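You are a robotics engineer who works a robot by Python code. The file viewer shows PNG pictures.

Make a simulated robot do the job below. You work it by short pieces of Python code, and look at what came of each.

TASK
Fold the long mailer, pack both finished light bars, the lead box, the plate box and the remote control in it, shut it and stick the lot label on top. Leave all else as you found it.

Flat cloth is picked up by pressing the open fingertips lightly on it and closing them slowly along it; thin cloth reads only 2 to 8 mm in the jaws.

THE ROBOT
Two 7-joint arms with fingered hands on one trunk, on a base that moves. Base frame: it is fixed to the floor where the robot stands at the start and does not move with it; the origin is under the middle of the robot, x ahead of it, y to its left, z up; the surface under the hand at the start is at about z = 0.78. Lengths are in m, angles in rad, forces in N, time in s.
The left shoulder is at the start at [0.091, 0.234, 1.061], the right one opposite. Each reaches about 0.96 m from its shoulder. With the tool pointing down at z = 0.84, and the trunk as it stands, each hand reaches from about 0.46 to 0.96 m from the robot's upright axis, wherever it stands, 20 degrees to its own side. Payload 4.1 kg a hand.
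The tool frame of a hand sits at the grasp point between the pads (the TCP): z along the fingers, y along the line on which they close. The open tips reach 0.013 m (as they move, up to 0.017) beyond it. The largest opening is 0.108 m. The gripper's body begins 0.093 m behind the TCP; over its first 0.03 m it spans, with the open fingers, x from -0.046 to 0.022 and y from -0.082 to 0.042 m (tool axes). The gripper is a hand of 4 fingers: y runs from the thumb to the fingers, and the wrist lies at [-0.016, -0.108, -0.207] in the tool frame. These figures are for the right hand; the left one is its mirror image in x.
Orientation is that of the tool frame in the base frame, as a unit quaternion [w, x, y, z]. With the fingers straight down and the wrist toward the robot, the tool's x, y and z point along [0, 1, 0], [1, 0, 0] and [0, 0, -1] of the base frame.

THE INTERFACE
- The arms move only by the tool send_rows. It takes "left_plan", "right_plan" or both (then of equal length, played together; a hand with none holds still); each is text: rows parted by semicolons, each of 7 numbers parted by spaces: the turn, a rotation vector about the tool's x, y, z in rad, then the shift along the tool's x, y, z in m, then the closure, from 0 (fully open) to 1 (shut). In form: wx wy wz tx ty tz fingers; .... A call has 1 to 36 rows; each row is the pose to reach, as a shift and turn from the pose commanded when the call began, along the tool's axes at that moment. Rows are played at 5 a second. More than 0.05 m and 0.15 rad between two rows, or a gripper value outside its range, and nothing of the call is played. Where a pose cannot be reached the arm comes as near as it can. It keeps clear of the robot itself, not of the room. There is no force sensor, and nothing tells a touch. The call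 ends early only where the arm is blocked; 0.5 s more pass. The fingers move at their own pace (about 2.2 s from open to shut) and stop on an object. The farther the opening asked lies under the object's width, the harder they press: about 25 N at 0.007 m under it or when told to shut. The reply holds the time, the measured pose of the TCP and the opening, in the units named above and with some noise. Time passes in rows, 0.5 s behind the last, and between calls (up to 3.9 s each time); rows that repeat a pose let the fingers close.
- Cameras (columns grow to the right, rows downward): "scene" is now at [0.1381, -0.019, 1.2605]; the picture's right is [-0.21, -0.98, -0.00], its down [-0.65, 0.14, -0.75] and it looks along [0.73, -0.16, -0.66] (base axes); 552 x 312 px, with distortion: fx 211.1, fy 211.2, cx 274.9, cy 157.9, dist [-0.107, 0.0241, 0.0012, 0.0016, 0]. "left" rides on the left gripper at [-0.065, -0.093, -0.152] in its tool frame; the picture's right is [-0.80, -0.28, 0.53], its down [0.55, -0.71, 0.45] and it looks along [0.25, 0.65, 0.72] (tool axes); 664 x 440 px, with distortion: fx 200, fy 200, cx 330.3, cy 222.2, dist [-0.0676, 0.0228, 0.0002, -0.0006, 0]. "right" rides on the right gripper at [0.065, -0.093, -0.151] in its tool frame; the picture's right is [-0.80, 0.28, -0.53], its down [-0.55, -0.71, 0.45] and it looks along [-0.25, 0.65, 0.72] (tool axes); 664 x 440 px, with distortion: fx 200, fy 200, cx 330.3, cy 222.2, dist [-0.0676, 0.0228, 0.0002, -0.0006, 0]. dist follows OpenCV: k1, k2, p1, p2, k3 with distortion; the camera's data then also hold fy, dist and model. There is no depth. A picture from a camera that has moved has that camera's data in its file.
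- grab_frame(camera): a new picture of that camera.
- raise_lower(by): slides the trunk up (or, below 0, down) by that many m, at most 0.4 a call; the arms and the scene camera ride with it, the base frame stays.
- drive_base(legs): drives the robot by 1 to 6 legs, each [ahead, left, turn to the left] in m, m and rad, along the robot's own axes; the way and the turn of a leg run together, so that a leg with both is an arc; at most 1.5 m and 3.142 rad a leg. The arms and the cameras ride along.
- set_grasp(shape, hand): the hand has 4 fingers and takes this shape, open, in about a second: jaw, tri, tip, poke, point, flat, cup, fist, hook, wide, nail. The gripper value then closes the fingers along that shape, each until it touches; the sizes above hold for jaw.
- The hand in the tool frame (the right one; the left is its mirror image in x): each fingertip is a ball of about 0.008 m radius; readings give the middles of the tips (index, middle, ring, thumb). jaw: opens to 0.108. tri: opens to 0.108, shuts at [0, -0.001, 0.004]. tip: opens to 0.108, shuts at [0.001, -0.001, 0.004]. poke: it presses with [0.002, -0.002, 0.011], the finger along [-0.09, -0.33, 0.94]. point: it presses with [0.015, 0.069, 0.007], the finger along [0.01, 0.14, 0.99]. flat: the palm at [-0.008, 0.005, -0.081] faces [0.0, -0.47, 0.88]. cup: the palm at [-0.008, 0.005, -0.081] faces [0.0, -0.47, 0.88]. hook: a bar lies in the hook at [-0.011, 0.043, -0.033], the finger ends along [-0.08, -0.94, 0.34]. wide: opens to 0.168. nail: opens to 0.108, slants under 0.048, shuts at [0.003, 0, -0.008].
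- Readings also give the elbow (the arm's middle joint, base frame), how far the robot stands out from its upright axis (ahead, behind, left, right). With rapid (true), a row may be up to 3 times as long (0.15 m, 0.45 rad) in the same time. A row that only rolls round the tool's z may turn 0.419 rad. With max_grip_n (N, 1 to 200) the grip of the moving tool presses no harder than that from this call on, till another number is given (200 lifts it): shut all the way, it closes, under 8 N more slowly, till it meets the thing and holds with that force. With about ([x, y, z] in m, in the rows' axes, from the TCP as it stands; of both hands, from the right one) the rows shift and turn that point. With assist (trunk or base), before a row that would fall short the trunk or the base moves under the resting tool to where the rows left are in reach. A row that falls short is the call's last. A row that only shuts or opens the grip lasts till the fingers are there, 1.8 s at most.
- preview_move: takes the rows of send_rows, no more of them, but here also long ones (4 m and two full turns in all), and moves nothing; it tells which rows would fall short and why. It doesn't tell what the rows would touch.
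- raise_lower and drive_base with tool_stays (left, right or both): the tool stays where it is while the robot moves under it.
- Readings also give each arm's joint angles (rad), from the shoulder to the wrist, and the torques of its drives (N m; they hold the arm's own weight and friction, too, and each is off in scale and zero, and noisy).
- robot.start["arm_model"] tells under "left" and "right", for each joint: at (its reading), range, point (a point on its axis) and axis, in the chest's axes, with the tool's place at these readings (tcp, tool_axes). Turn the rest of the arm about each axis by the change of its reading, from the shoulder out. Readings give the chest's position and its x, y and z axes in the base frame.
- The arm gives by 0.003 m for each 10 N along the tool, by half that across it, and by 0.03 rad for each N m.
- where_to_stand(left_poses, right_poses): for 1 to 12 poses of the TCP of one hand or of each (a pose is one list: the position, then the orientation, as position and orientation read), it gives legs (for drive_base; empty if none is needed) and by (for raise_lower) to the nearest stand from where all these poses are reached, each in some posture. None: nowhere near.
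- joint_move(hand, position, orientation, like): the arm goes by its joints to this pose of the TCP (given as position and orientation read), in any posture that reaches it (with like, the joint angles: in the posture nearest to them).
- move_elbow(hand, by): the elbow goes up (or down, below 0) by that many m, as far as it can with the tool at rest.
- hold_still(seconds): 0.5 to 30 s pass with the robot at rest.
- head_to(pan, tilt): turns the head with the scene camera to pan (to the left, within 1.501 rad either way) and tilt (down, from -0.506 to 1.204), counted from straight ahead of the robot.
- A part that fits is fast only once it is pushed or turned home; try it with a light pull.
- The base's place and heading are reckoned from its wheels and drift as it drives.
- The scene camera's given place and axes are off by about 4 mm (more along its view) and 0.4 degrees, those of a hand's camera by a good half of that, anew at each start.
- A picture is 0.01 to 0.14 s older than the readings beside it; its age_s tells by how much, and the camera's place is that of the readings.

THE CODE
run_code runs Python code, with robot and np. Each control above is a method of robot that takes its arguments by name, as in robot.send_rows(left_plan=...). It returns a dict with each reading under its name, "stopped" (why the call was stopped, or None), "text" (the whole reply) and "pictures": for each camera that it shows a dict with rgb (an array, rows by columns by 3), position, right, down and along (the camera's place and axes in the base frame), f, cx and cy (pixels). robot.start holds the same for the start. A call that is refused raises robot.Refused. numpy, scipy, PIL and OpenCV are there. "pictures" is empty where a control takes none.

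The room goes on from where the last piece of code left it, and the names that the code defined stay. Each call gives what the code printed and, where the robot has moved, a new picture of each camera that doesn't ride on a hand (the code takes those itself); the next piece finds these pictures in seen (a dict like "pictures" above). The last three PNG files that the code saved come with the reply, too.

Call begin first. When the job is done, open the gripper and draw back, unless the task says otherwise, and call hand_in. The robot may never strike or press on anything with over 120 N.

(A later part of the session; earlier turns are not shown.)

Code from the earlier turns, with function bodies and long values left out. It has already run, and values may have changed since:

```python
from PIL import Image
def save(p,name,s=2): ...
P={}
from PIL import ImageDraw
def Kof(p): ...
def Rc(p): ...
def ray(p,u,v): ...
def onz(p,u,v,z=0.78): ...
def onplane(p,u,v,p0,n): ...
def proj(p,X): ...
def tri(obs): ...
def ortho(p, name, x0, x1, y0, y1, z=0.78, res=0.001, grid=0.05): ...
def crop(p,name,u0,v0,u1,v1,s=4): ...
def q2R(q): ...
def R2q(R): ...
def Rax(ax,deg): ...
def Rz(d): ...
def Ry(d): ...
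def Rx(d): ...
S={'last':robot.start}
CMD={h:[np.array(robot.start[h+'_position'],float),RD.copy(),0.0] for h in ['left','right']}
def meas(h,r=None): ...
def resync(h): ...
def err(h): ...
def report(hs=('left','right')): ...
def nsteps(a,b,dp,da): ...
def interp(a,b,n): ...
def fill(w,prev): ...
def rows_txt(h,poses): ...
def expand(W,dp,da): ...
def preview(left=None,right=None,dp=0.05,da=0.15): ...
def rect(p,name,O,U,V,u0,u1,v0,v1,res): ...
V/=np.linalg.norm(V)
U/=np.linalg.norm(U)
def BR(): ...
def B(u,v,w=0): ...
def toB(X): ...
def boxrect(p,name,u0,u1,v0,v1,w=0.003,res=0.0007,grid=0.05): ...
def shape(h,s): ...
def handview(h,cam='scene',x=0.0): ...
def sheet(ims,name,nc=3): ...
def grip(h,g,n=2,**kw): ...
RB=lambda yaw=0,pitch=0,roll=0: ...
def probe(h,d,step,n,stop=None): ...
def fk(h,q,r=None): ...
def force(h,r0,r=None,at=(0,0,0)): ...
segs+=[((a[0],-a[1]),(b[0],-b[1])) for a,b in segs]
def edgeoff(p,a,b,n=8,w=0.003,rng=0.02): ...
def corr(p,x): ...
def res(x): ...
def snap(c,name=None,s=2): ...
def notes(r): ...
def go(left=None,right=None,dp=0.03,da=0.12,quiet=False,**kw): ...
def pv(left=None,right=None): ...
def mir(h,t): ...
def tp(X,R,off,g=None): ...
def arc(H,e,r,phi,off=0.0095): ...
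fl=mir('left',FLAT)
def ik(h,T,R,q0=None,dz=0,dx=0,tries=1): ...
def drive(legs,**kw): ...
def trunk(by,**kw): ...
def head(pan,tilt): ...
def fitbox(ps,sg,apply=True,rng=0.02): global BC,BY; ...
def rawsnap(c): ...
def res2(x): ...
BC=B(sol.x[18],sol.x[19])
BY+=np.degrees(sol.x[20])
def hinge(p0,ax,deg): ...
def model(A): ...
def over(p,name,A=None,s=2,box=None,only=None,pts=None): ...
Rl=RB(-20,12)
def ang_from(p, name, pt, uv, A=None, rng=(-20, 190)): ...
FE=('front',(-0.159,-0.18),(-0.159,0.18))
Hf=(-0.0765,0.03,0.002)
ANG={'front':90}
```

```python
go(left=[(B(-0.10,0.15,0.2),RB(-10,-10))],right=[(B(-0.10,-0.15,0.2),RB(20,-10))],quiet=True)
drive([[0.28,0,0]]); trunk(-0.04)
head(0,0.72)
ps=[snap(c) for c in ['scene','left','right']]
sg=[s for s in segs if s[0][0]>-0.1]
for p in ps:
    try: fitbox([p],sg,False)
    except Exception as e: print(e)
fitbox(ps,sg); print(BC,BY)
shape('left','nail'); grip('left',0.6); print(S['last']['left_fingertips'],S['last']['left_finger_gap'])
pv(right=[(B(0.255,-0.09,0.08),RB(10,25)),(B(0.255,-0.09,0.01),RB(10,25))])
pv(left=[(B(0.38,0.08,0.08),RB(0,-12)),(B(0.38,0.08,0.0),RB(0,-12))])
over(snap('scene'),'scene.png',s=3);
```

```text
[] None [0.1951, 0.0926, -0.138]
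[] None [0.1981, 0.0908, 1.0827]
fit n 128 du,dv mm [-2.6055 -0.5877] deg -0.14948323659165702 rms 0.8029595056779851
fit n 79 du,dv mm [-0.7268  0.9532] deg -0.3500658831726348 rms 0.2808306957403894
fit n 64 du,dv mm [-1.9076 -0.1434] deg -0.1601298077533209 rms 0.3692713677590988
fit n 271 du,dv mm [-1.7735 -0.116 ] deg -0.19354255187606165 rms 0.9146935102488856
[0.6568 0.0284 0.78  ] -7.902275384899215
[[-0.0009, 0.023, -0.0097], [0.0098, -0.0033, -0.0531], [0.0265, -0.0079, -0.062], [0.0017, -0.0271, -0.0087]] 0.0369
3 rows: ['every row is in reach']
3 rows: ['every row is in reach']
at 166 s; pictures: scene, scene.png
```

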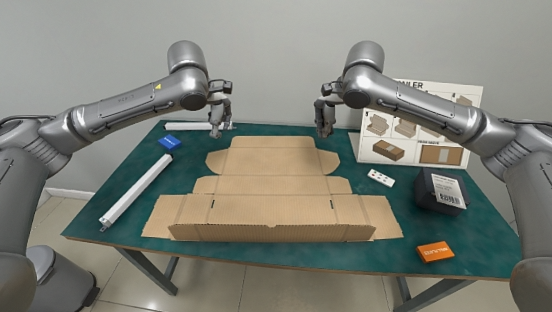

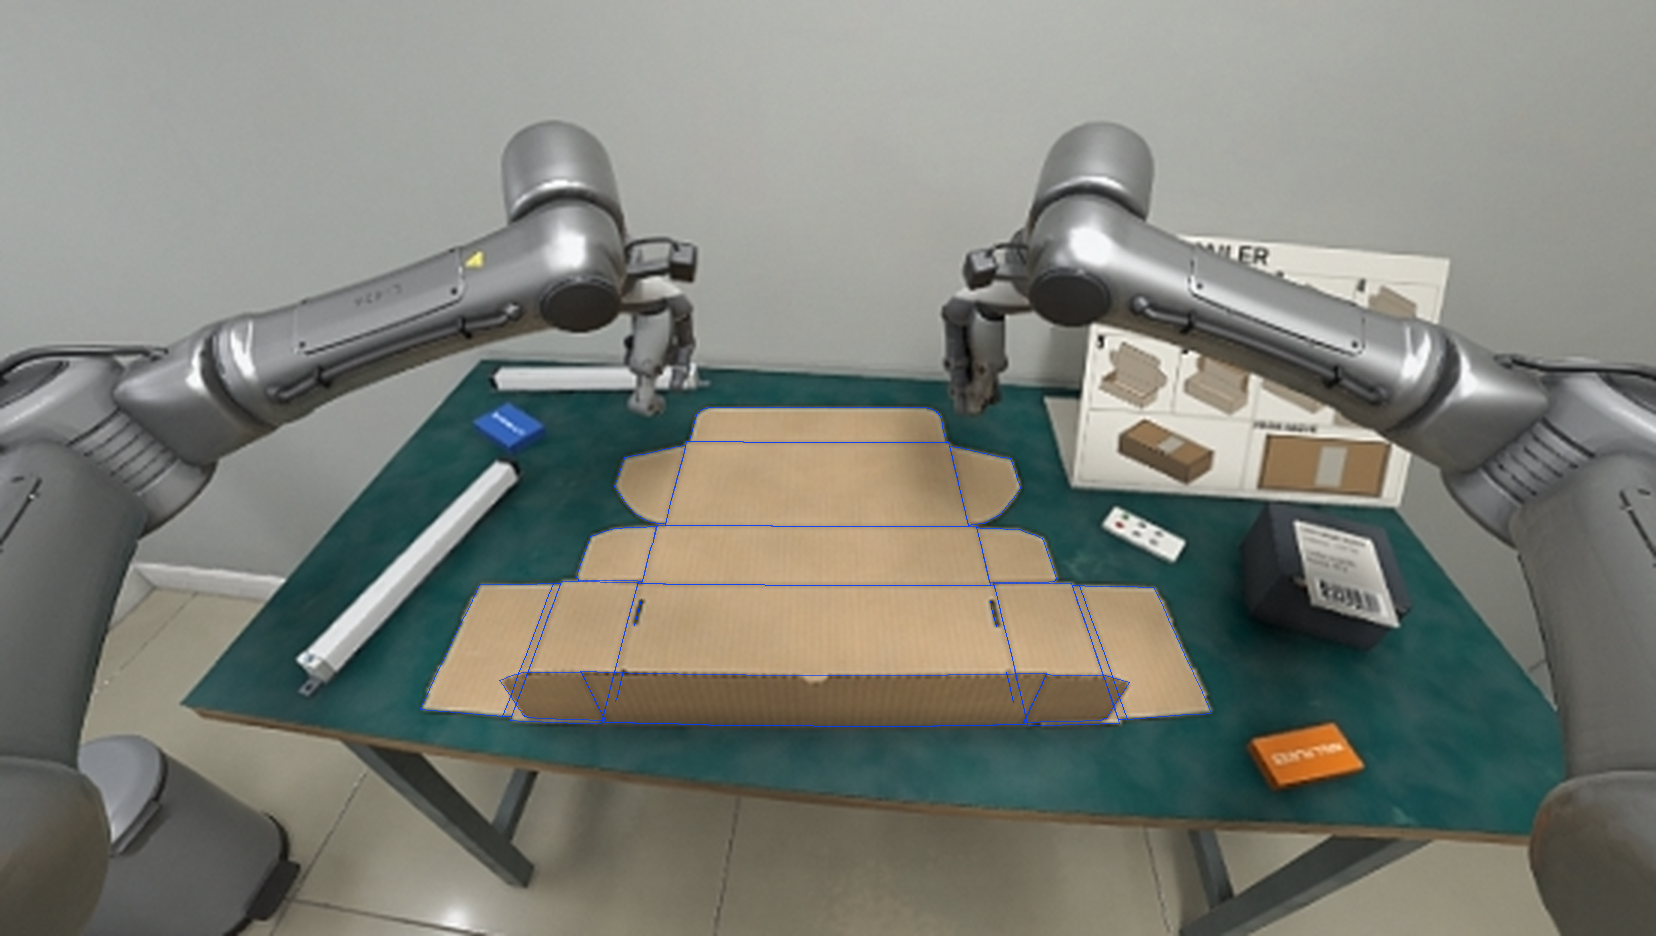

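```python
HS=[((-0.016,-0.062,-0.146),0.033,'flange'),((-0.016,-0.085,-0.177),0.035,'flange'),((-0.012,-0.03,-0.122),0.026,'palm'),((0.003,0.0,-0.106),0.018,'palm'),((-0.03,0.0,-0.106),0.018,'palm'),((0.012,0.03,-0.086),0.013,'knuckle'),((-0.012,0.035,-0.086),0.013,'knuckle'),((-0.036,0.03,-0.086),0.013,'knuckle'),((0.069,-0.102,-0.162),0.026,'cam'),((0.03,-0.085,-0.165),0.015,'cam'),((0.005,-0.028,-0.09),0.016,'thumb')]
def spheres(h,q,T=None,R=None):
    t,r,pts,ax=fk(h,q); T=t if T is None else T; R=r if R is None else R
    out=[(T+R@mir(h,c),rad,n) for c,rad,n in HS]
    a6=ax[5]*np.sign((pts[5]-pts[4])@ax[5]); fe=pts[5]-0.065*a6
    out+=[(pts[5]+a6*s,0.045,'wrist') for s in (0.015,-0.03,-0.075)]
    out+=[(fe+(pts[3]-fe)*s,0.042+0.02*s,'fore') for s in np.linspace(0.12,1,8)]
    out+=[(pts[3]+(pts[2]-pts[3])*s,0.07,'upper') for s in np.linspace(0,0.8,4)]
    return out
def quad(P0,P1,P3,d=0.015):
    a=np.linspace(0,1,max(2,int(np.linalg.norm(P1-P0)/d)+1)); b=np.linspace(0,1,max(2,int(np.linalg.norm(P3-P0)/d)+1))
    return (P0+a[:,None,None]*(P1-P0)+b[None,:,None]*(P3-P0)).reshape(-1,3)
PLO=np.array([0.8427,-0.3091,0.7825]); OBS={'placard':quad(PLO,PLO+U*0.42,PLO+V*0.31)}
def cuboid(c,yaw,s):
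    R=Rz(yaw); c=np.array(c,float); g=np.stack(np.meshgrid(*[np.linspace(-x/2,x/2,max(2,int(x/0.015)+1)) for x in s]),-1).reshape(-1,3); return c+g@R.T
OBS['disp']=cuboid([0.655,-0.495,0.83],-27,(0.16,0.125,0.10))
OBS['bar1']=cuboid([0.82,0.445,0.797],-25,(0.33,0.032,0.034)); OBS['bar2']=cuboid([1.155,0.30,0.797],83,(0.33,0.032,0.034))
def boxpts(A):
    out={}
    for n,(M,Pn) in model(A).items():
        if n.startswith('slot') or Pn[:,2].max()<0.01: continue
        c=Pn.mean(0); Q=np.vstack([np.linspace(Pn[i],Pn[(i+1)%len(Pn)],max(2,int(np.linalg.norm(Pn[i]-Pn[(i+1)%len(Pn)])/0.012))) for i in range(len(Pn))])
        out[n]=BC+np.vstack([c+(Q-c)*s for s in (1,0.75,0.5,0.25)])@BR().T
    return out
def clearance(h,q,A=None,T=None,R=None,other=None,lim=0.03):
    sp=spheres(h,q,T,R); C=np.array([s[0] for s in sp]); r=np.array([s[1] for s in sp]); out={}
    ob=dict(OBS); ob.update(boxpts(ANG if A is None else A))
    for n,Q in ob.items():
        d=np.linalg.norm(C[:,None]-Q[None],axis=2).min(1)-r; k=d.argmin()
        if d[k]<lim: out[n]=(sp[k][2],int(d[k]*1000))
    Cb=(C-BC0)@Rz(-12.8); d=np.hypot(np.maximum(0,C[:,2]-0.78),np.maximum(0,-Cb[:,0]))-r; k=d.argmin()
    if d[k]<lim: out['table']=(sp[k][2],int(d[k]*1000))
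    d=0.625-Cb[:,0]-r; k=d.argmin()
    if d[k]<lim: out['wall']=(sp[k][2],int(d[k]*1000))
    if other is not None:
        C2=np.array([s[0] for s in other]); r2=np.array([s[1] for s in other]); D=np.linalg.norm(C[:,None]-C2[None],axis=2)-r[:,None]-r2[None]
        i,j=np.unravel_index(D.argmin(),D.shape)
        if D[i,j]<lim: out['other']=(sp[i][2],other[j][2],int(D[i,j]*1000))
    return out
BC0=np.array([0.476,-0.17,0.78])  # a point on the table's front edge
OTH={'left':'right','right':'left'}
def nowsp(h): return spheres(h,S['last'][h+'_joint angles'],*meas(h))
def chk(h,poses,A=None,other='now',lim=0.03):
    q=np.array(S['last'][h+'_joint angles']); prev=tuple(CMD[h])
    o=nowsp(OTH[h]) if isinstance(other,str) else other
    for i,w in enumerate(poses):
        prev=fill(w,prev); q,e,m=ik(h,prev[0],prev[1],q)
        print(i,'ikerr %.1f margin %.2f'%(e,m),np.round(q,1),clearance(h,q,A[i] if isinstance(A,list) else A,prev[0],prev[1],o,lim))
    return spheres(h,q,prev[0],prev[1])
def nowclear(lim=0.03):
    for h in ('left','right'): print(h,clearance(h,S['last'][h+'_joint angles'],None,*meas(h),nowsp(OTH[h]),lim))
p=snap('scene'); im=Image.fromarray(p['rgb']).resize((552*3,312*3),Image.LANCZOS); d=ImageDraw.Draw(im)
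for h in ('left','right'):
    for c,r,n in nowsp(h):
        uv=proj(p,c)[0]*3; z=(c-p['position'])@p['along']
        if np.isfinite(uv).all() and n!='upper': rr=3*211*r/z; d.ellipse([uv[0]-rr,uv[1]-rr,uv[0]+rr,uv[1]+rr],outline=(255,0,0))
for n,Q in OBS.items():
    for uv in proj(p,Q)*3: d.point(tuple(uv),fill=(255,255,0))
im.save('scene.png')
o=chk('right',[(B(0.255,-0.09,0.01),RB(10,25)),(B(0.255,-0.09,0.01),RB(10,15))])
chk('left',[(B(0.38,0.08,0.0),RB(0,-12)),(B(0.27,0.08,0.06),RB(0,-12))],other=o);
```

```text
0 ikerr 0.0 margin 0.69 [ 0.8  0.7 -1.1  1.8  0.  -1.1  1.3] {'feR': ('fore', 11)}
1 ikerr 0.0 margin 0.70 [ 0.9  0.7 -1.1  1.8  0.3 -1.1  1.2] {}
0 ikerr 0.0 margin 0.73 [ 1.4  0.3 -1.3  0.8  1.2 -1.1  0.8] {}
1 ikerr 0.0 margin 0.78 [ 1.5  0.7 -1.4  1.6  1.2 -1.2  1.3] {}
at 166 s; pictures: scene.png
```

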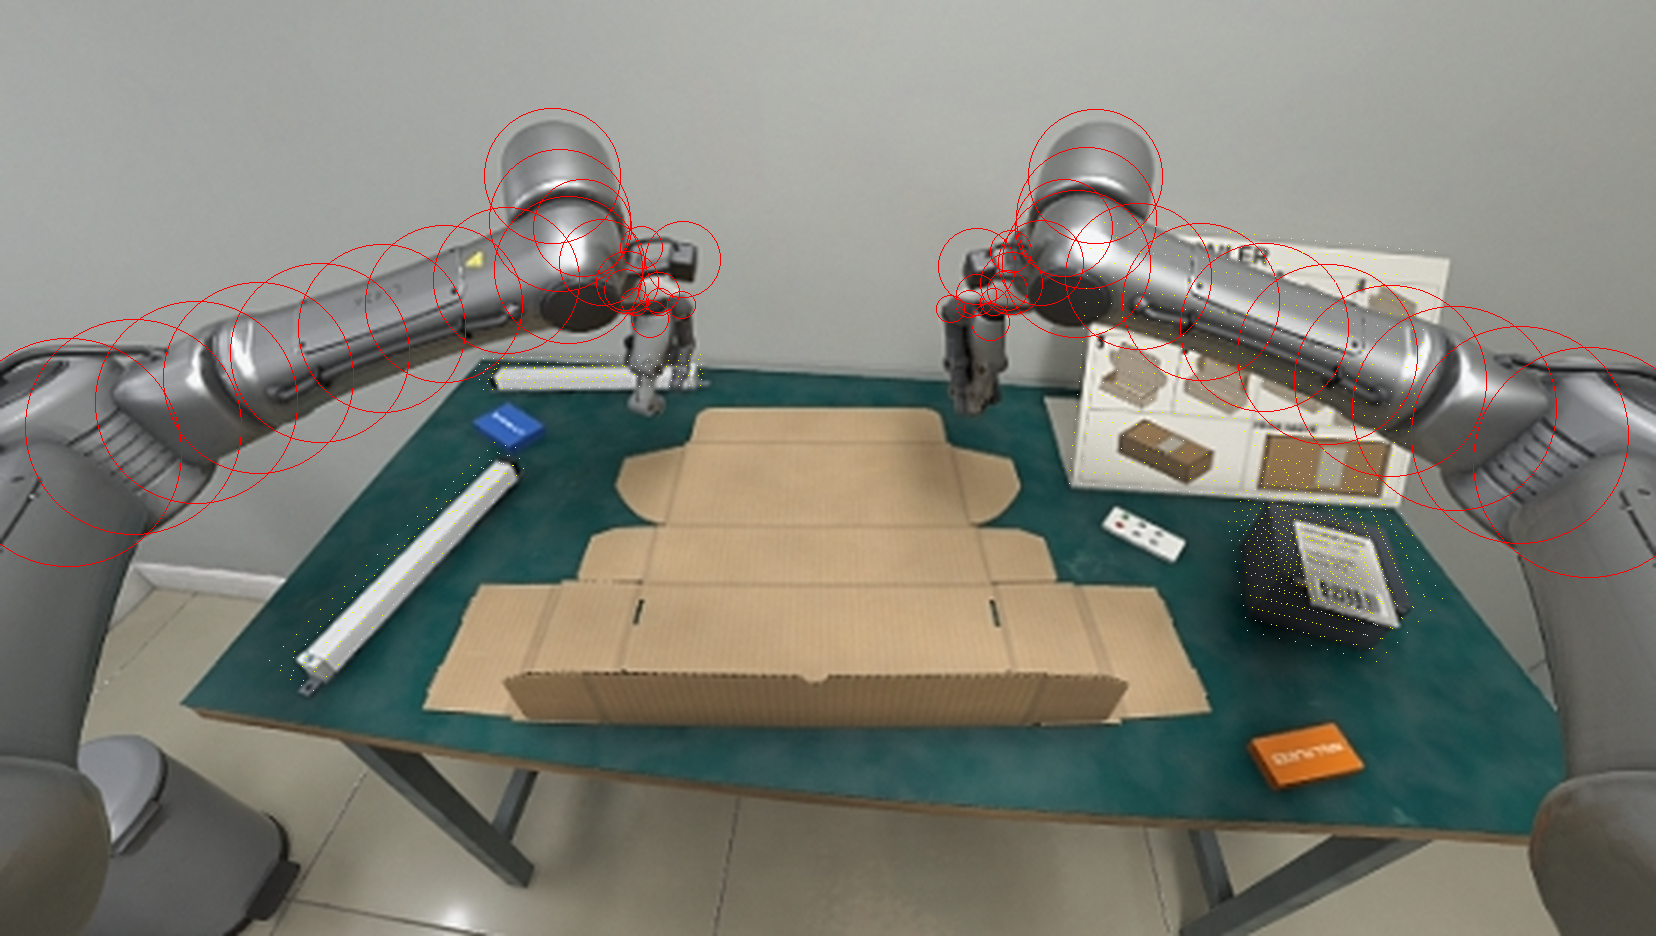

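```python
def touch(h,d,step,n,thr=2.5,at=(0,0,0),verbose=True):
    d=np.array(d,float); d=BR()@d/np.linalg.norm(d)
    go(**{h:[(CMD[h][0]+d*step,)]*2},quiet=True); r0=S['last']
    for k in range(n):
        go(**{h:[(CMD[h][0]+d*step,)]},quiet=True); F=force(h,r0,at=at); f=-(F@d)
        if verbose: print('  cmd',np.round(toB(CMD[h][0])*1000,1),'err',np.round(err(h)[0]@BR()*1000,1),'F',np.round(F@BR(),1))
        if f>thr: return True
    return False
def tips(h):
    T,R=meas(h); return toB(T+np.array(S['last'][h+'_fingertips'])@R.T)
go(right=[(B(0.245,-0.09,0.08),RB(15,15)),(B(0.245,-0.09,0.022),)]); nowclear()
go(right=[(B(0.245,-0.09,0.008),)],dp=0.004)
NI=np.array(S['last']['left_fingertips'][0]); Rn=RB(0,-12)
go(left=[tp(B(0.408,0.07,0.08),Rn,NI),tp(B(0.408,0.07,0.019),Rn,NI)]); nowclear()
touch('left',(0,0,-1),0.0015,9,thr=2.5); print(tips('left'))
snap('right','right.png'); snap('left','left.png');
```

```text
right pos [ 0.8861 -0.0964  0.8015] err mm [-1.  -1.9 -0.5] deg [-0.   0.1  0. ] gap 0.0001 q [ 0.92  0.74 -1.09  1.88  0.34 -1.12  1.15]
left {}
right {}
right pos [ 0.8855 -0.0953  0.7939] err mm [-1.6 -0.8  5.9] deg [-0.  -0.1  0. ] gap 0.0001 q [ 0.9   0.74 -1.09  1.87  0.32 -1.1   1.15]
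left pos [1.0399 0.0454 0.7991] err mm [-1.3 -0.8  0.9] deg [-0.2  0.1  0. ] gap 0.0425 q [ 1.36  0.34 -1.15  0.83  1.05 -1.2   0.79]
left {}
right {}
  cmd [378.3  70.5  15.2] err [-0.5 -1.1 -0.8] F [0.  0.  0.2]
  cmd [378.3  70.5  13.7] err [-0.6 -0.8 -0.5] F [-0.3 -0.3  0.8]
  cmd [378.3  70.5  12.2] err [-0.1 -0.5  1.1] F [-0.1  0.1  0.6]
  cmd [378.3  70.5  10.7] err [ 0.5 -1.8  0.8] F [ 0.  -0.   0.7]
  cmd [378.3  70.5   9.2] err [-0.1 -0.9 -0.4] F [-0.3  0.3  0.7]
  cmd [378.3  70.5   7.7] err [ 0.9  0.5 -0.3] F [-0.1 -0.1  0.5]
  cmd [378.3  70.5   6.2] err [0.9 0.2 0.4] F [-0.  -0.1  2. ]
  cmd [378.3  70.5   4.7] err [ 0.3 -0.7  2. ] F [ 0.9 -0.3  4.5]
[[0.4089 0.0695 0.0081]
 [0.3862 0.0792 0.0574]
 [0.3836 0.0964 0.0669]
 [0.3516 0.071  0.0215]]
at 179 s; pictures: scene, right.png, left.png
```

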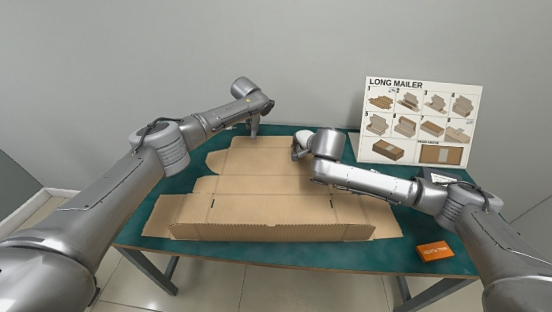

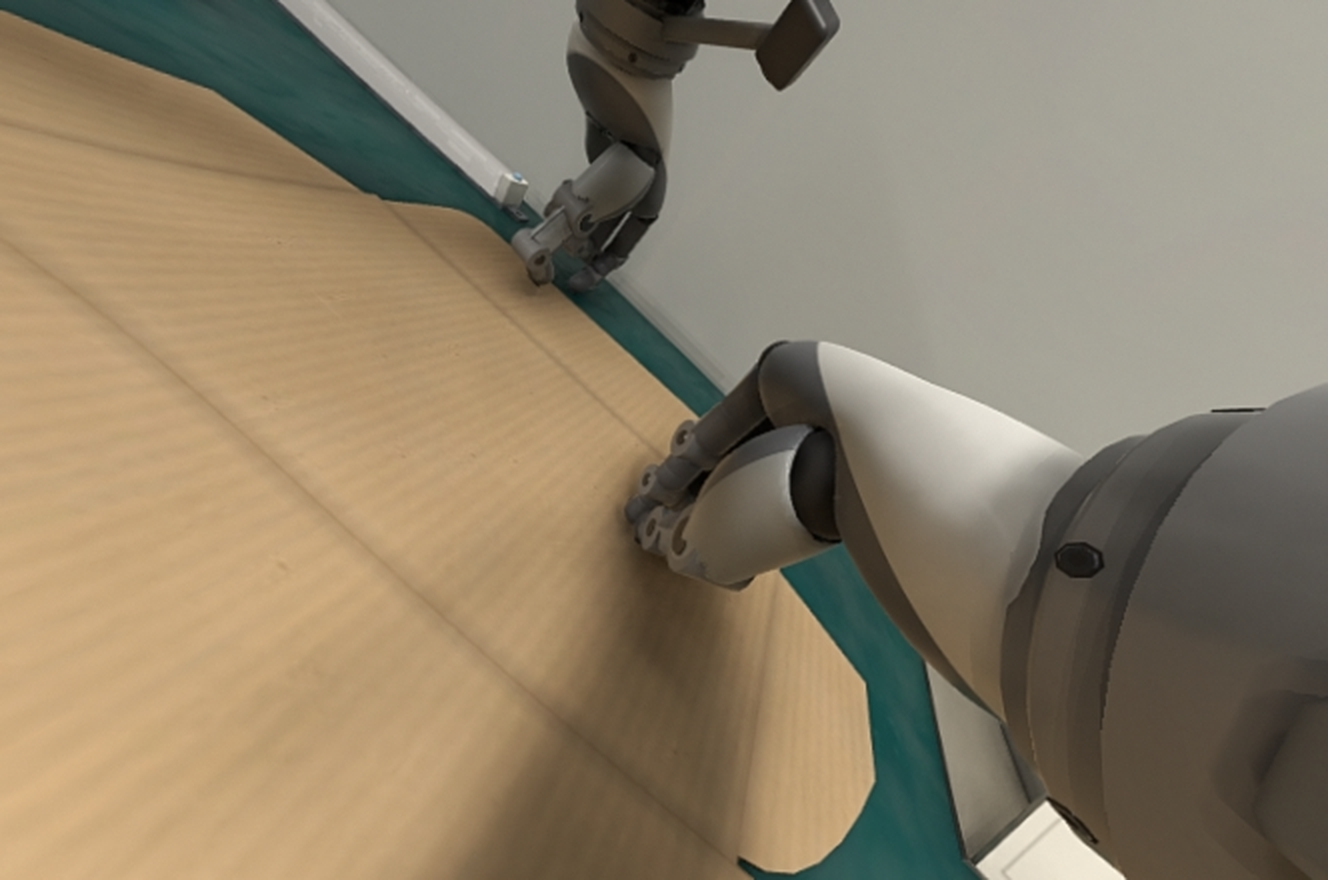

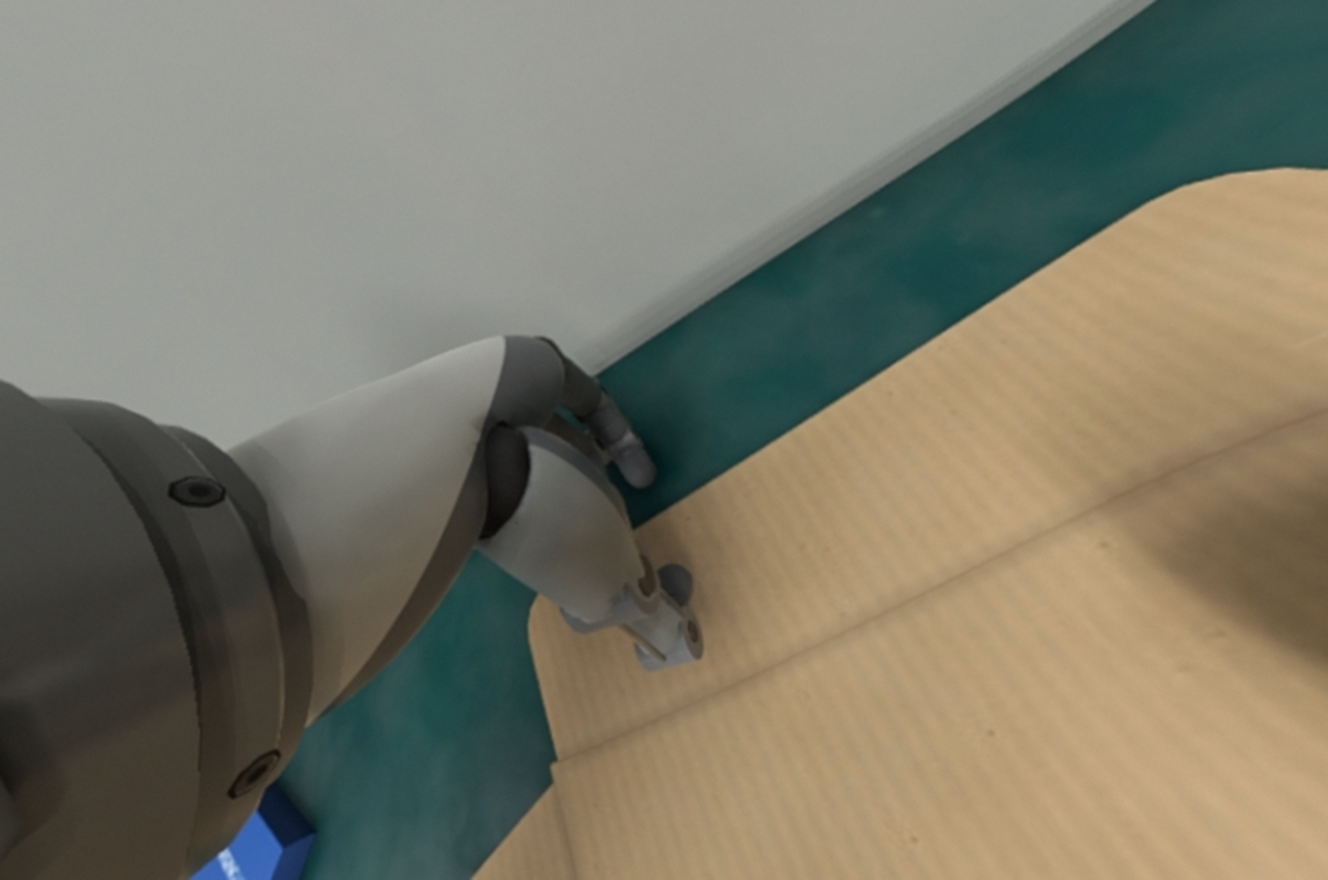

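```python
go(left=[(CMD['left'][0]+[0,0,0.0005],)],quiet=True)
touch('left',(-1,0,0),0.002,11,thr=7); print(tips('left'))
over(snap('right'),'right.png',s=6,box=(200,70,400,200),only=['tuck']); over(snap('left'),'left.png',s=5,box=(250,170,500,350),only=['tuck']);
```

```text
cmd [374.3  70.5   5.2] err [2.  0.1 2. ] F [-0.2  0.1 -0.3]
  cmd [372.3  70.5   5.2] err [0.5 0.4 1.3] F [ 0.3  0.5 -1.4]
  cmd [370.3  70.5   5.2] err [0.3 0.4 1.6] F [-0.   0.2 -1.7]
  cmd [368.3  70.5   5.2] err [0.5 0.2 1.5] F [-0.6  0.3 -1.7]
  cmd [366.3  70.5   5.2] err [-0.1  1.   1.5] F [-0.6  0.4 -3. ]
  cmd [364.3  70.5   5.2] err [1.2 0.4 2.3] F [-0.3  0.  -1.9]
  cmd [362.3  70.5   5.2] err [-0.5  0.3  2.3] F [-0.   0.7 -2.6]
  cmd [360.3  70.5   5.2] err [-0.3  1.5  1.8] F [ 0.7  1.4 -1. ]
  cmd [358.3  70.5   5.2] err [-0.1  0.6  2.4] F [ 2.6  1.6 -1.2]
  cmd [356.3  70.5   5.2] err [0.8 0.3 2.7] F [ 5.5  1.1 -0.9]
  cmd [354.3  70.5   5.2] err [2.9 0.2 2.8] F [ 8.8  0.9 -2.8]
[[0.3899 0.0704 0.0089]
 [0.3645 0.0801 0.0587]
 [0.3618 0.0974 0.0682]
 [0.33   0.0719 0.0226]]
at 188 s; pictures: scene, right.png, left.png
```

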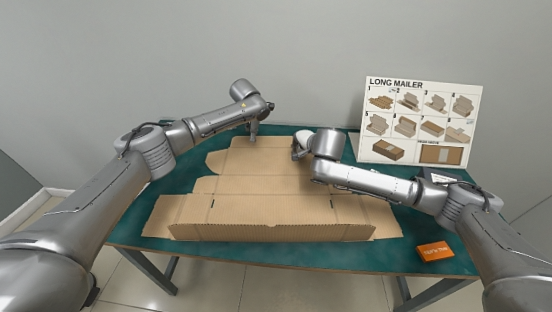

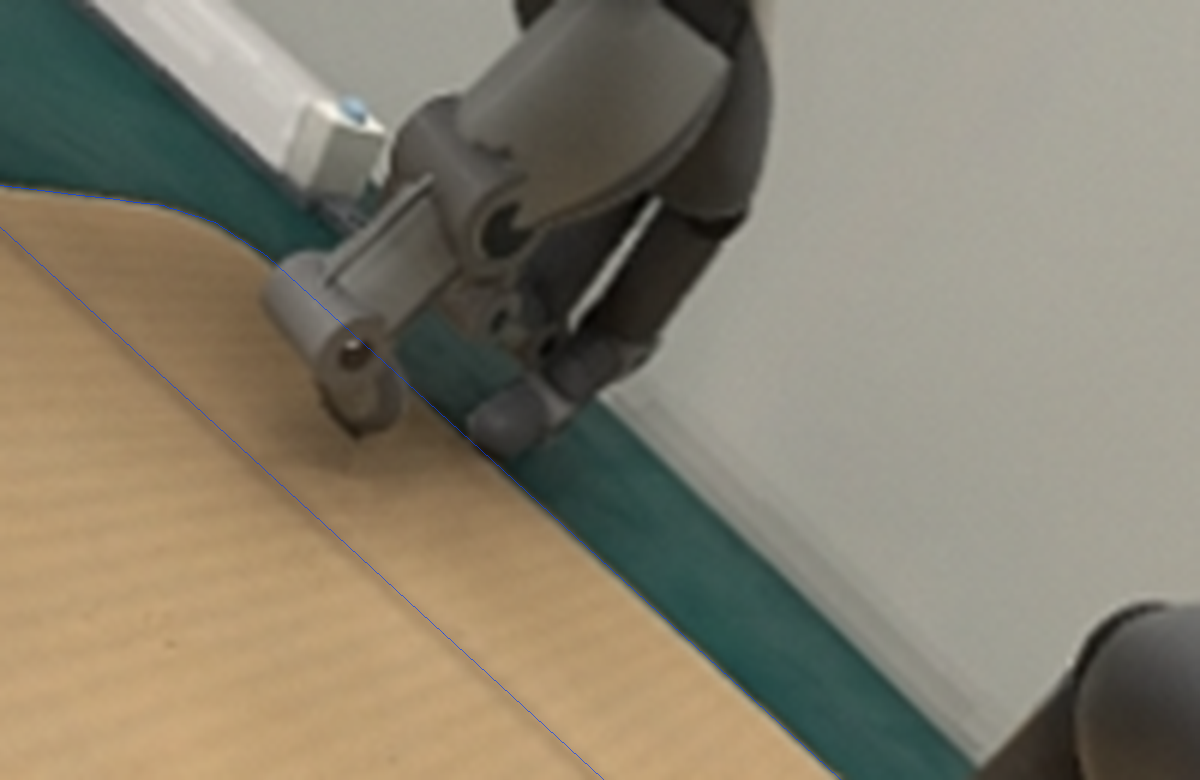

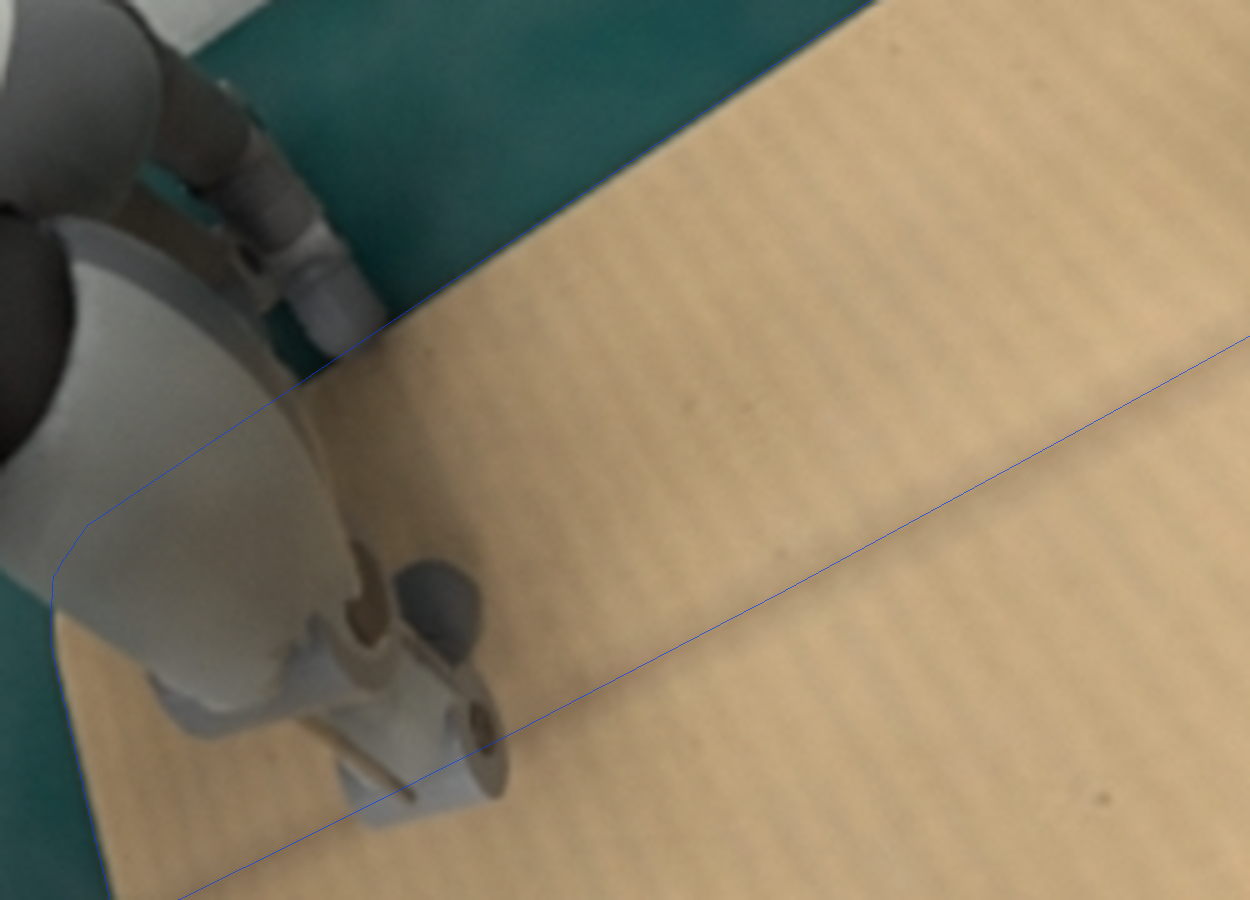

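```python
r0=S['last']; ims=[]
for k in range(6):
    go(left=[(CMD['left'][0]+BR()@[-0.0005,0,0.002],)],quiet=True)
    print(np.round(tips('left')[0]*1000,1),np.round(force('left',r0)@BR(),1))
    ims.append(over(snap('right'),None,s=8,box=(250,115,320,165),only=['tuck']))
sheet(ims,'seq.png')
over(snap('left'),'left.png',s=5,box=(250,170,500,350),only=['tuck']);
```

```text
[388.6  71.5   7.4] [-1.2  2.  -3.4]
[384.8  71.8  12.1] [-2.1  2.1 -3.3]
[382.7  70.6  13.2] [-2.3  1.5 -3.9]
[382.8  71.9  15.4] [-3.3  1.7 -3.4]
[381.1  72.   15. ] [-2.3  2.  -4.3]
[382.6  71.   16.8] [-3.2  2.1 -5.1]
at 192 s; pictures: scene, seq.png, left.png
```

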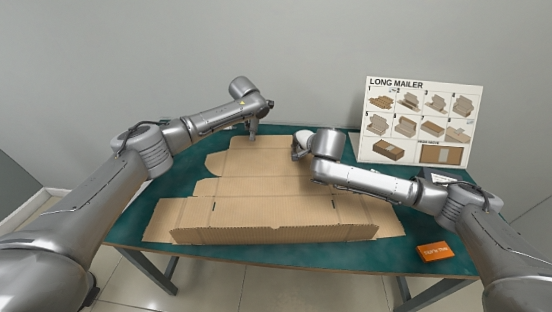

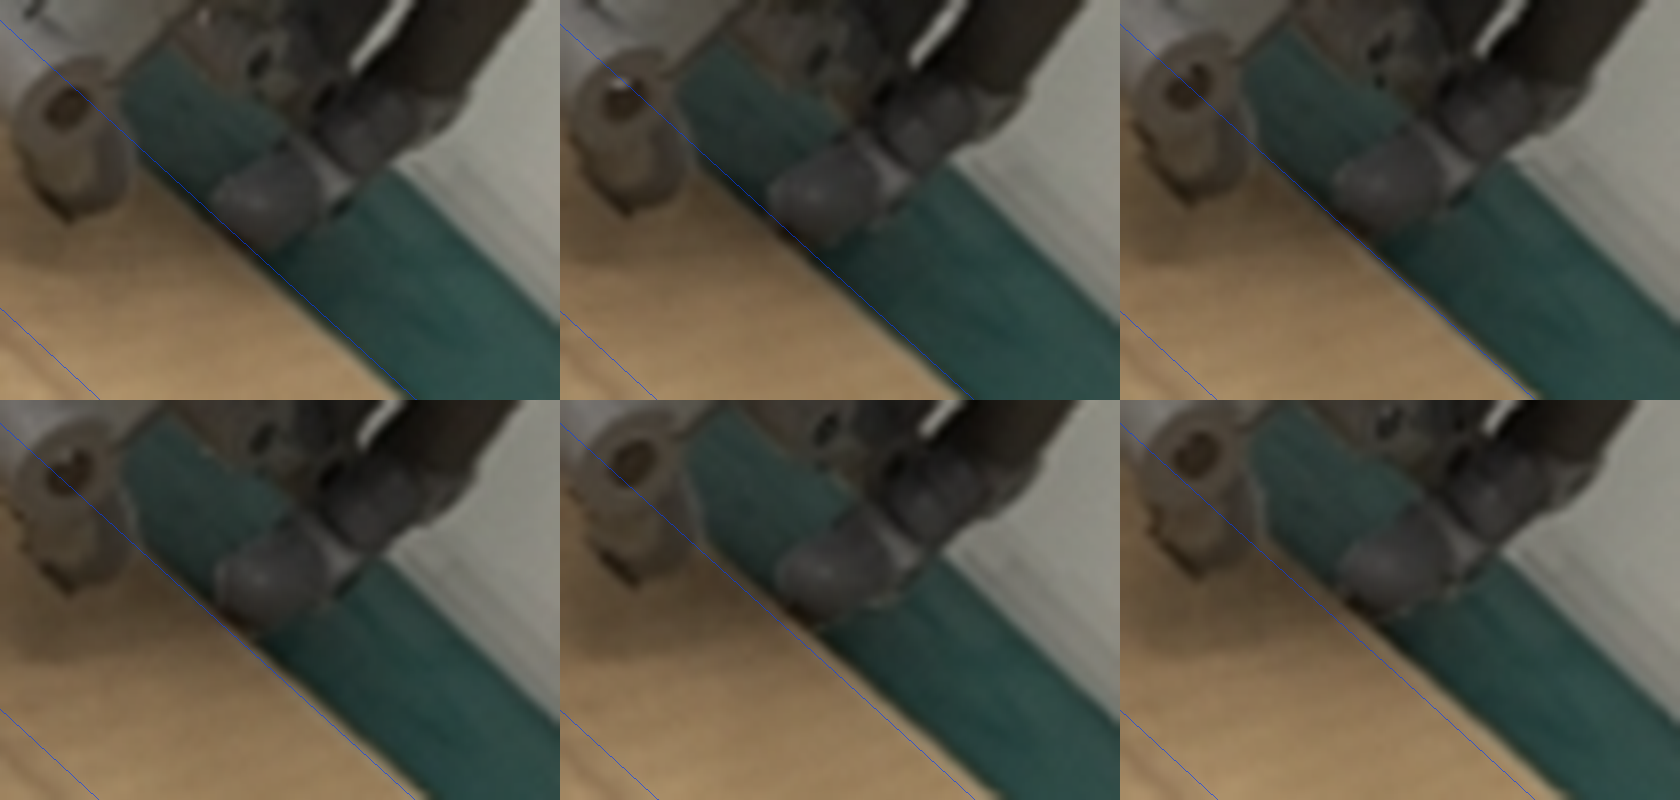

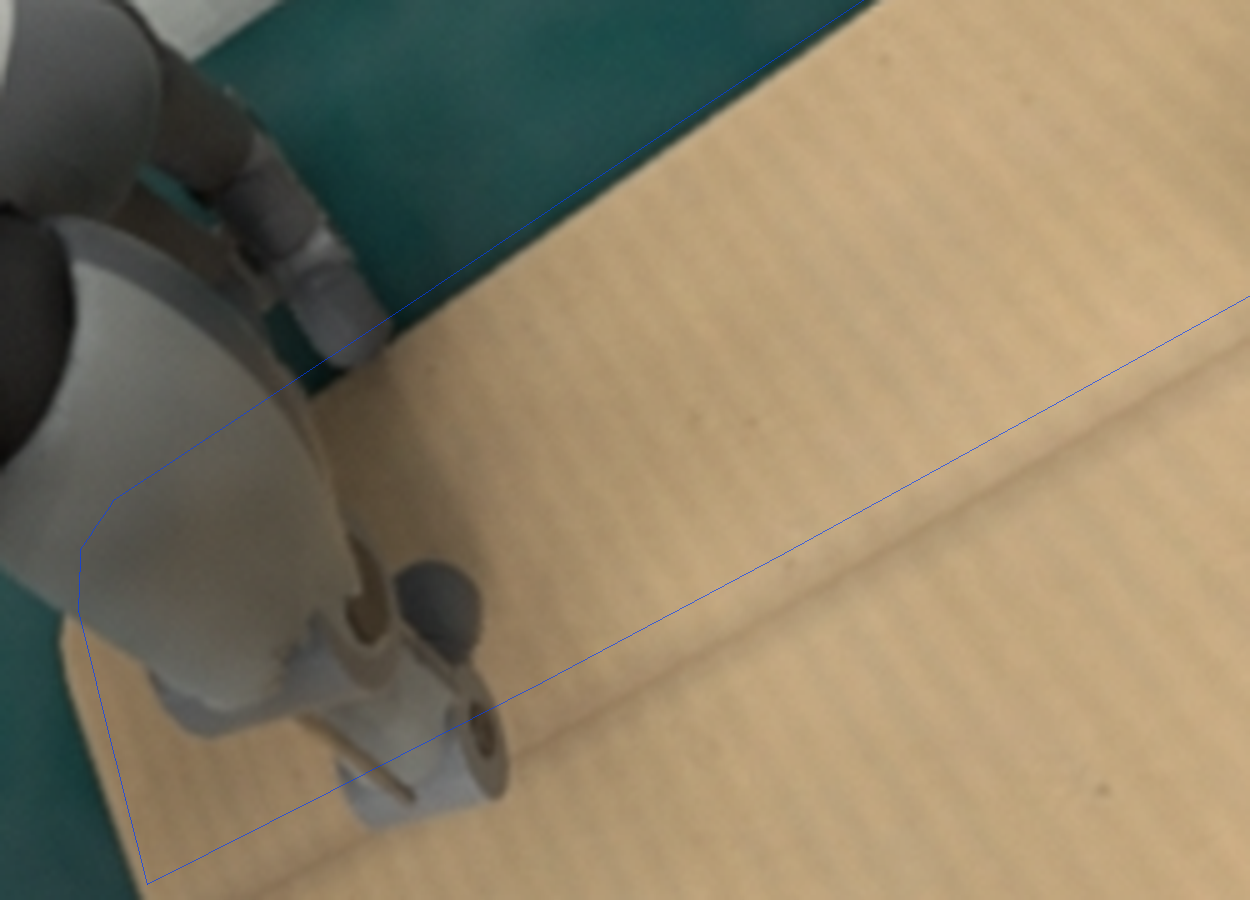

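```python
sg=[s for s in segs if -0.1<s[0][0]<0.3]
ps=[snap('scene'),P['right']]
fitbox(ps,sg); print(BC,BY)
TE=('tuck',(0.389,-0.15),(0.389,0.15))
print(ang_from(P['right'],'tuck',TE,(250+(1500-1120)/8,115+(725-400)/8),rng=(-5,40)), ang_from(P['left'],'tuck',TE,(250+600/5,170+200/5),rng=(-5,40)))
print(tips('left'))
ANG['tuck']=6
over(P['scene'],'scene.png',s=3); over(P['left'],'left.png'); 
```

```text
fit n 80 du,dv mm [-6.2138 -6.8481] deg 1.4947794273354842 rms 1.6822707977721827
[0.6497 0.0224 0.78  ] -6.4074959575637305
(np.float64(8.0), np.float64(1.0103390165186883)) (np.float64(3.0), np.float64(1.946717501170714))
[[0.3908 0.0677 0.0168]
 [0.3682 0.0785 0.067 ]
 [0.3661 0.0958 0.0765]
 [0.3333 0.0711 0.0313]]
at 192 s; pictures: scene.png, left.png
```

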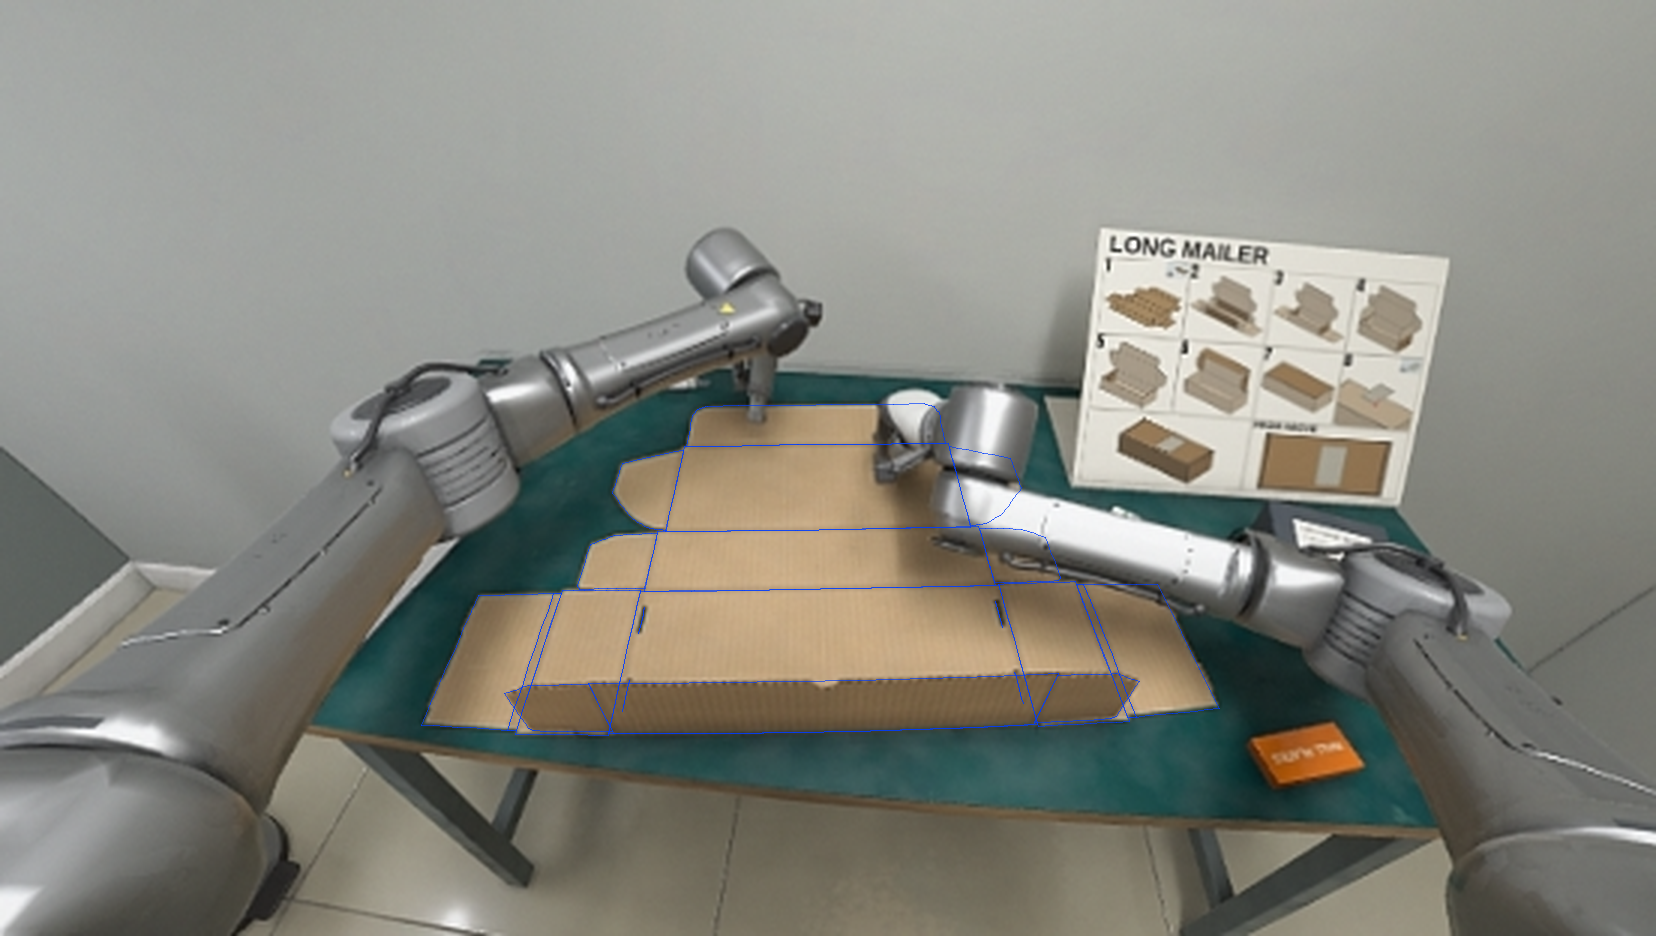

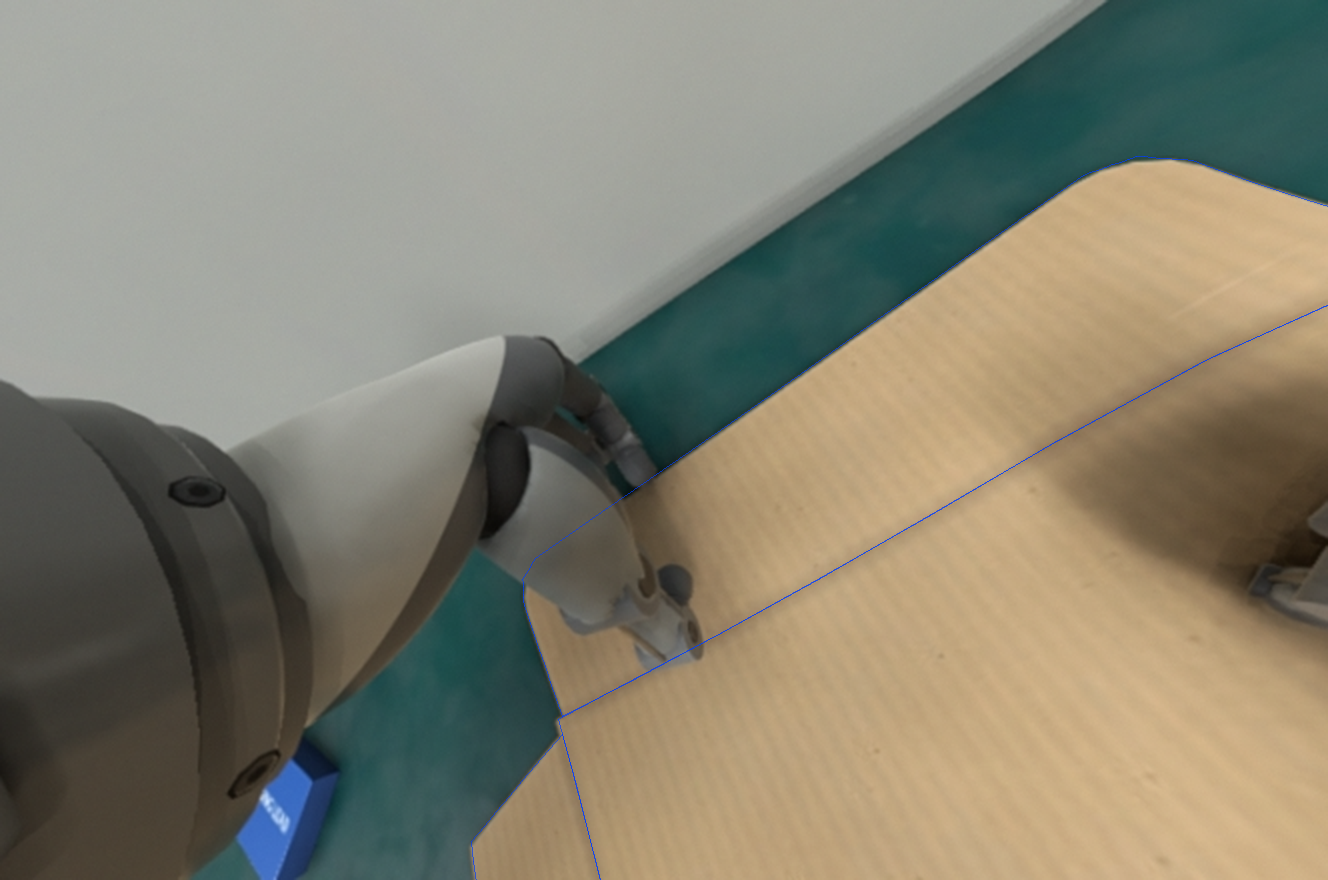

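```python
T0,R0,_=CMD['left']; 
Cn=R0.T@(B(0.3886,0.068,0.0097)-meas('left')[0]); print(Cn, toB(T0+R0@Cn))
c0=toB(T0+R0@Cn); rr=np.hypot(c0[0]-0.311,c0[2]-0.0015); print(rr)
Ht=(0.311,c0[1],0.0015); ims=[]
r0=S['last']
for a,dp_ in [(12,-3),(18,-6),(24,-10),(30,-14),(36,-18),(42,-22)]:
    go(left=[tp(arc(Ht,(1,0,0),rr,a,off=0),Rax(BR()@[0,-1,0],dp_)@R0,Cn)],dp=0.004,quiet=True)
    print(a,np.round(tips('left')[0]*1000,1),np.round(force('left',r0)@BR(),1))
    ANG['tuck']=a
    ims.append(over(snap('right'),None,s=4,box=(200,60,340,170),only=['tuck']))
sheet(ims,'seq.png')
over(snap('left'),'left.png',only=['tuck','lid']);
```

```text
[-0.0005  0.0292  0.0006] [0.3878 0.0668 0.0105]
0.07729114224010371
12 [387.9  67.8  25.8] [-7.  -2.8  1.4]
18 [387.3  67.2  34.4] [-6.8 -3.   1.8]
24 [385.2  66.6  41.9] [-5.8 -3.1  1.2]
30 [381.1  69.3  47. ] [-4.4 -3.7  0.7]
36 [380.2  68.1  51.4] [-3.9 -2.4 -0.1]
left pos [1.0025 0.0529 0.8385] err mm [  2.7   1.4 -11.6] deg [-0.6 -5.4  0.1] gap 0.0425 q [ 1.56  0.14 -1.29  0.28  1.5  -1.37  0.45]
Traceback (most recent call last):
  File "code33", line 8, in <module>
    go(left=[tp(arc(Ht,(1,0,0),rr,a,off=0),Rax(BR()@[0,-1,0],dp_)@R0,Cn)],dp=0.004,quiet=True)
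    ~~^^^^^^^^^^^^^^^^^^^^^^^^^^^^^^^^^^^^^^^^^^^^^^^^^^^^^^^^^^^^^^^^^^^^^^^^^^^^^^^^^^^^^^^^
  File "code13", line 25, in go
    raise RuntimeError('move ended early: %s %s'%(r['stopped'],big))
RuntimeError: move ended early: None ['left']
at 202 s; pictures: scene
```

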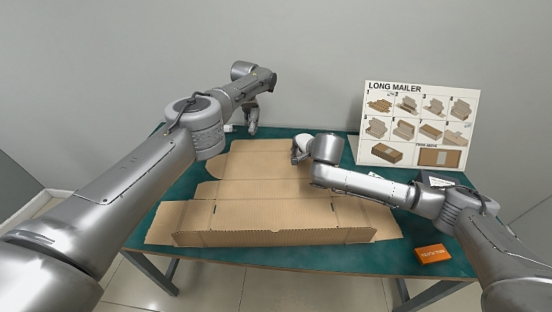

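```python
print(S['fail']['text'][-700:])
sheet(ims,'seq.png'); ANG['tuck']=0
over(snap('left'),'left.png',only=['tuck','lid']);
```

```text
, 0.1]
right_finger_gap: 0.0001
right_shape: jaw
right_fingertips: [[0.01, 0.006, 0.0051], [-0.0082, 0.0009, 0.0027], [-0.0267, 0.0047, 0.0001], [0.0028, 0.0003, 0.0008]]
right_joint angles: [0.883, 0.723, -1.096, 1.852, 0.295, -1.086, 1.154]
right_joint torques: [14.94, 6.62, 3.83, 1.05, 0.27, -0.58, -0.25]
right_elbow: [0.5057, -0.3853, 0.9315]
left joints allow a turn about the tool's z of: [0.175, 0.0]
trunk travel left (down, up): [-0.599, 0.341]
robot x, y, heading: [0.1951, 0.0926, -0.138]
stands out: [0.89, 0.289, 0.312, 0.498]
chest position: [0.198, 0.0897, 1.096]
chest axes: [[0.9901, -0.1406, -0.0037], [0.1406, 0.9901, 0.0007], [0.0036, -0.0012, 1.0]]
head pan, tilt: [0.0, 0.723]
at 202 s; pictures: seq.png, left.png
```

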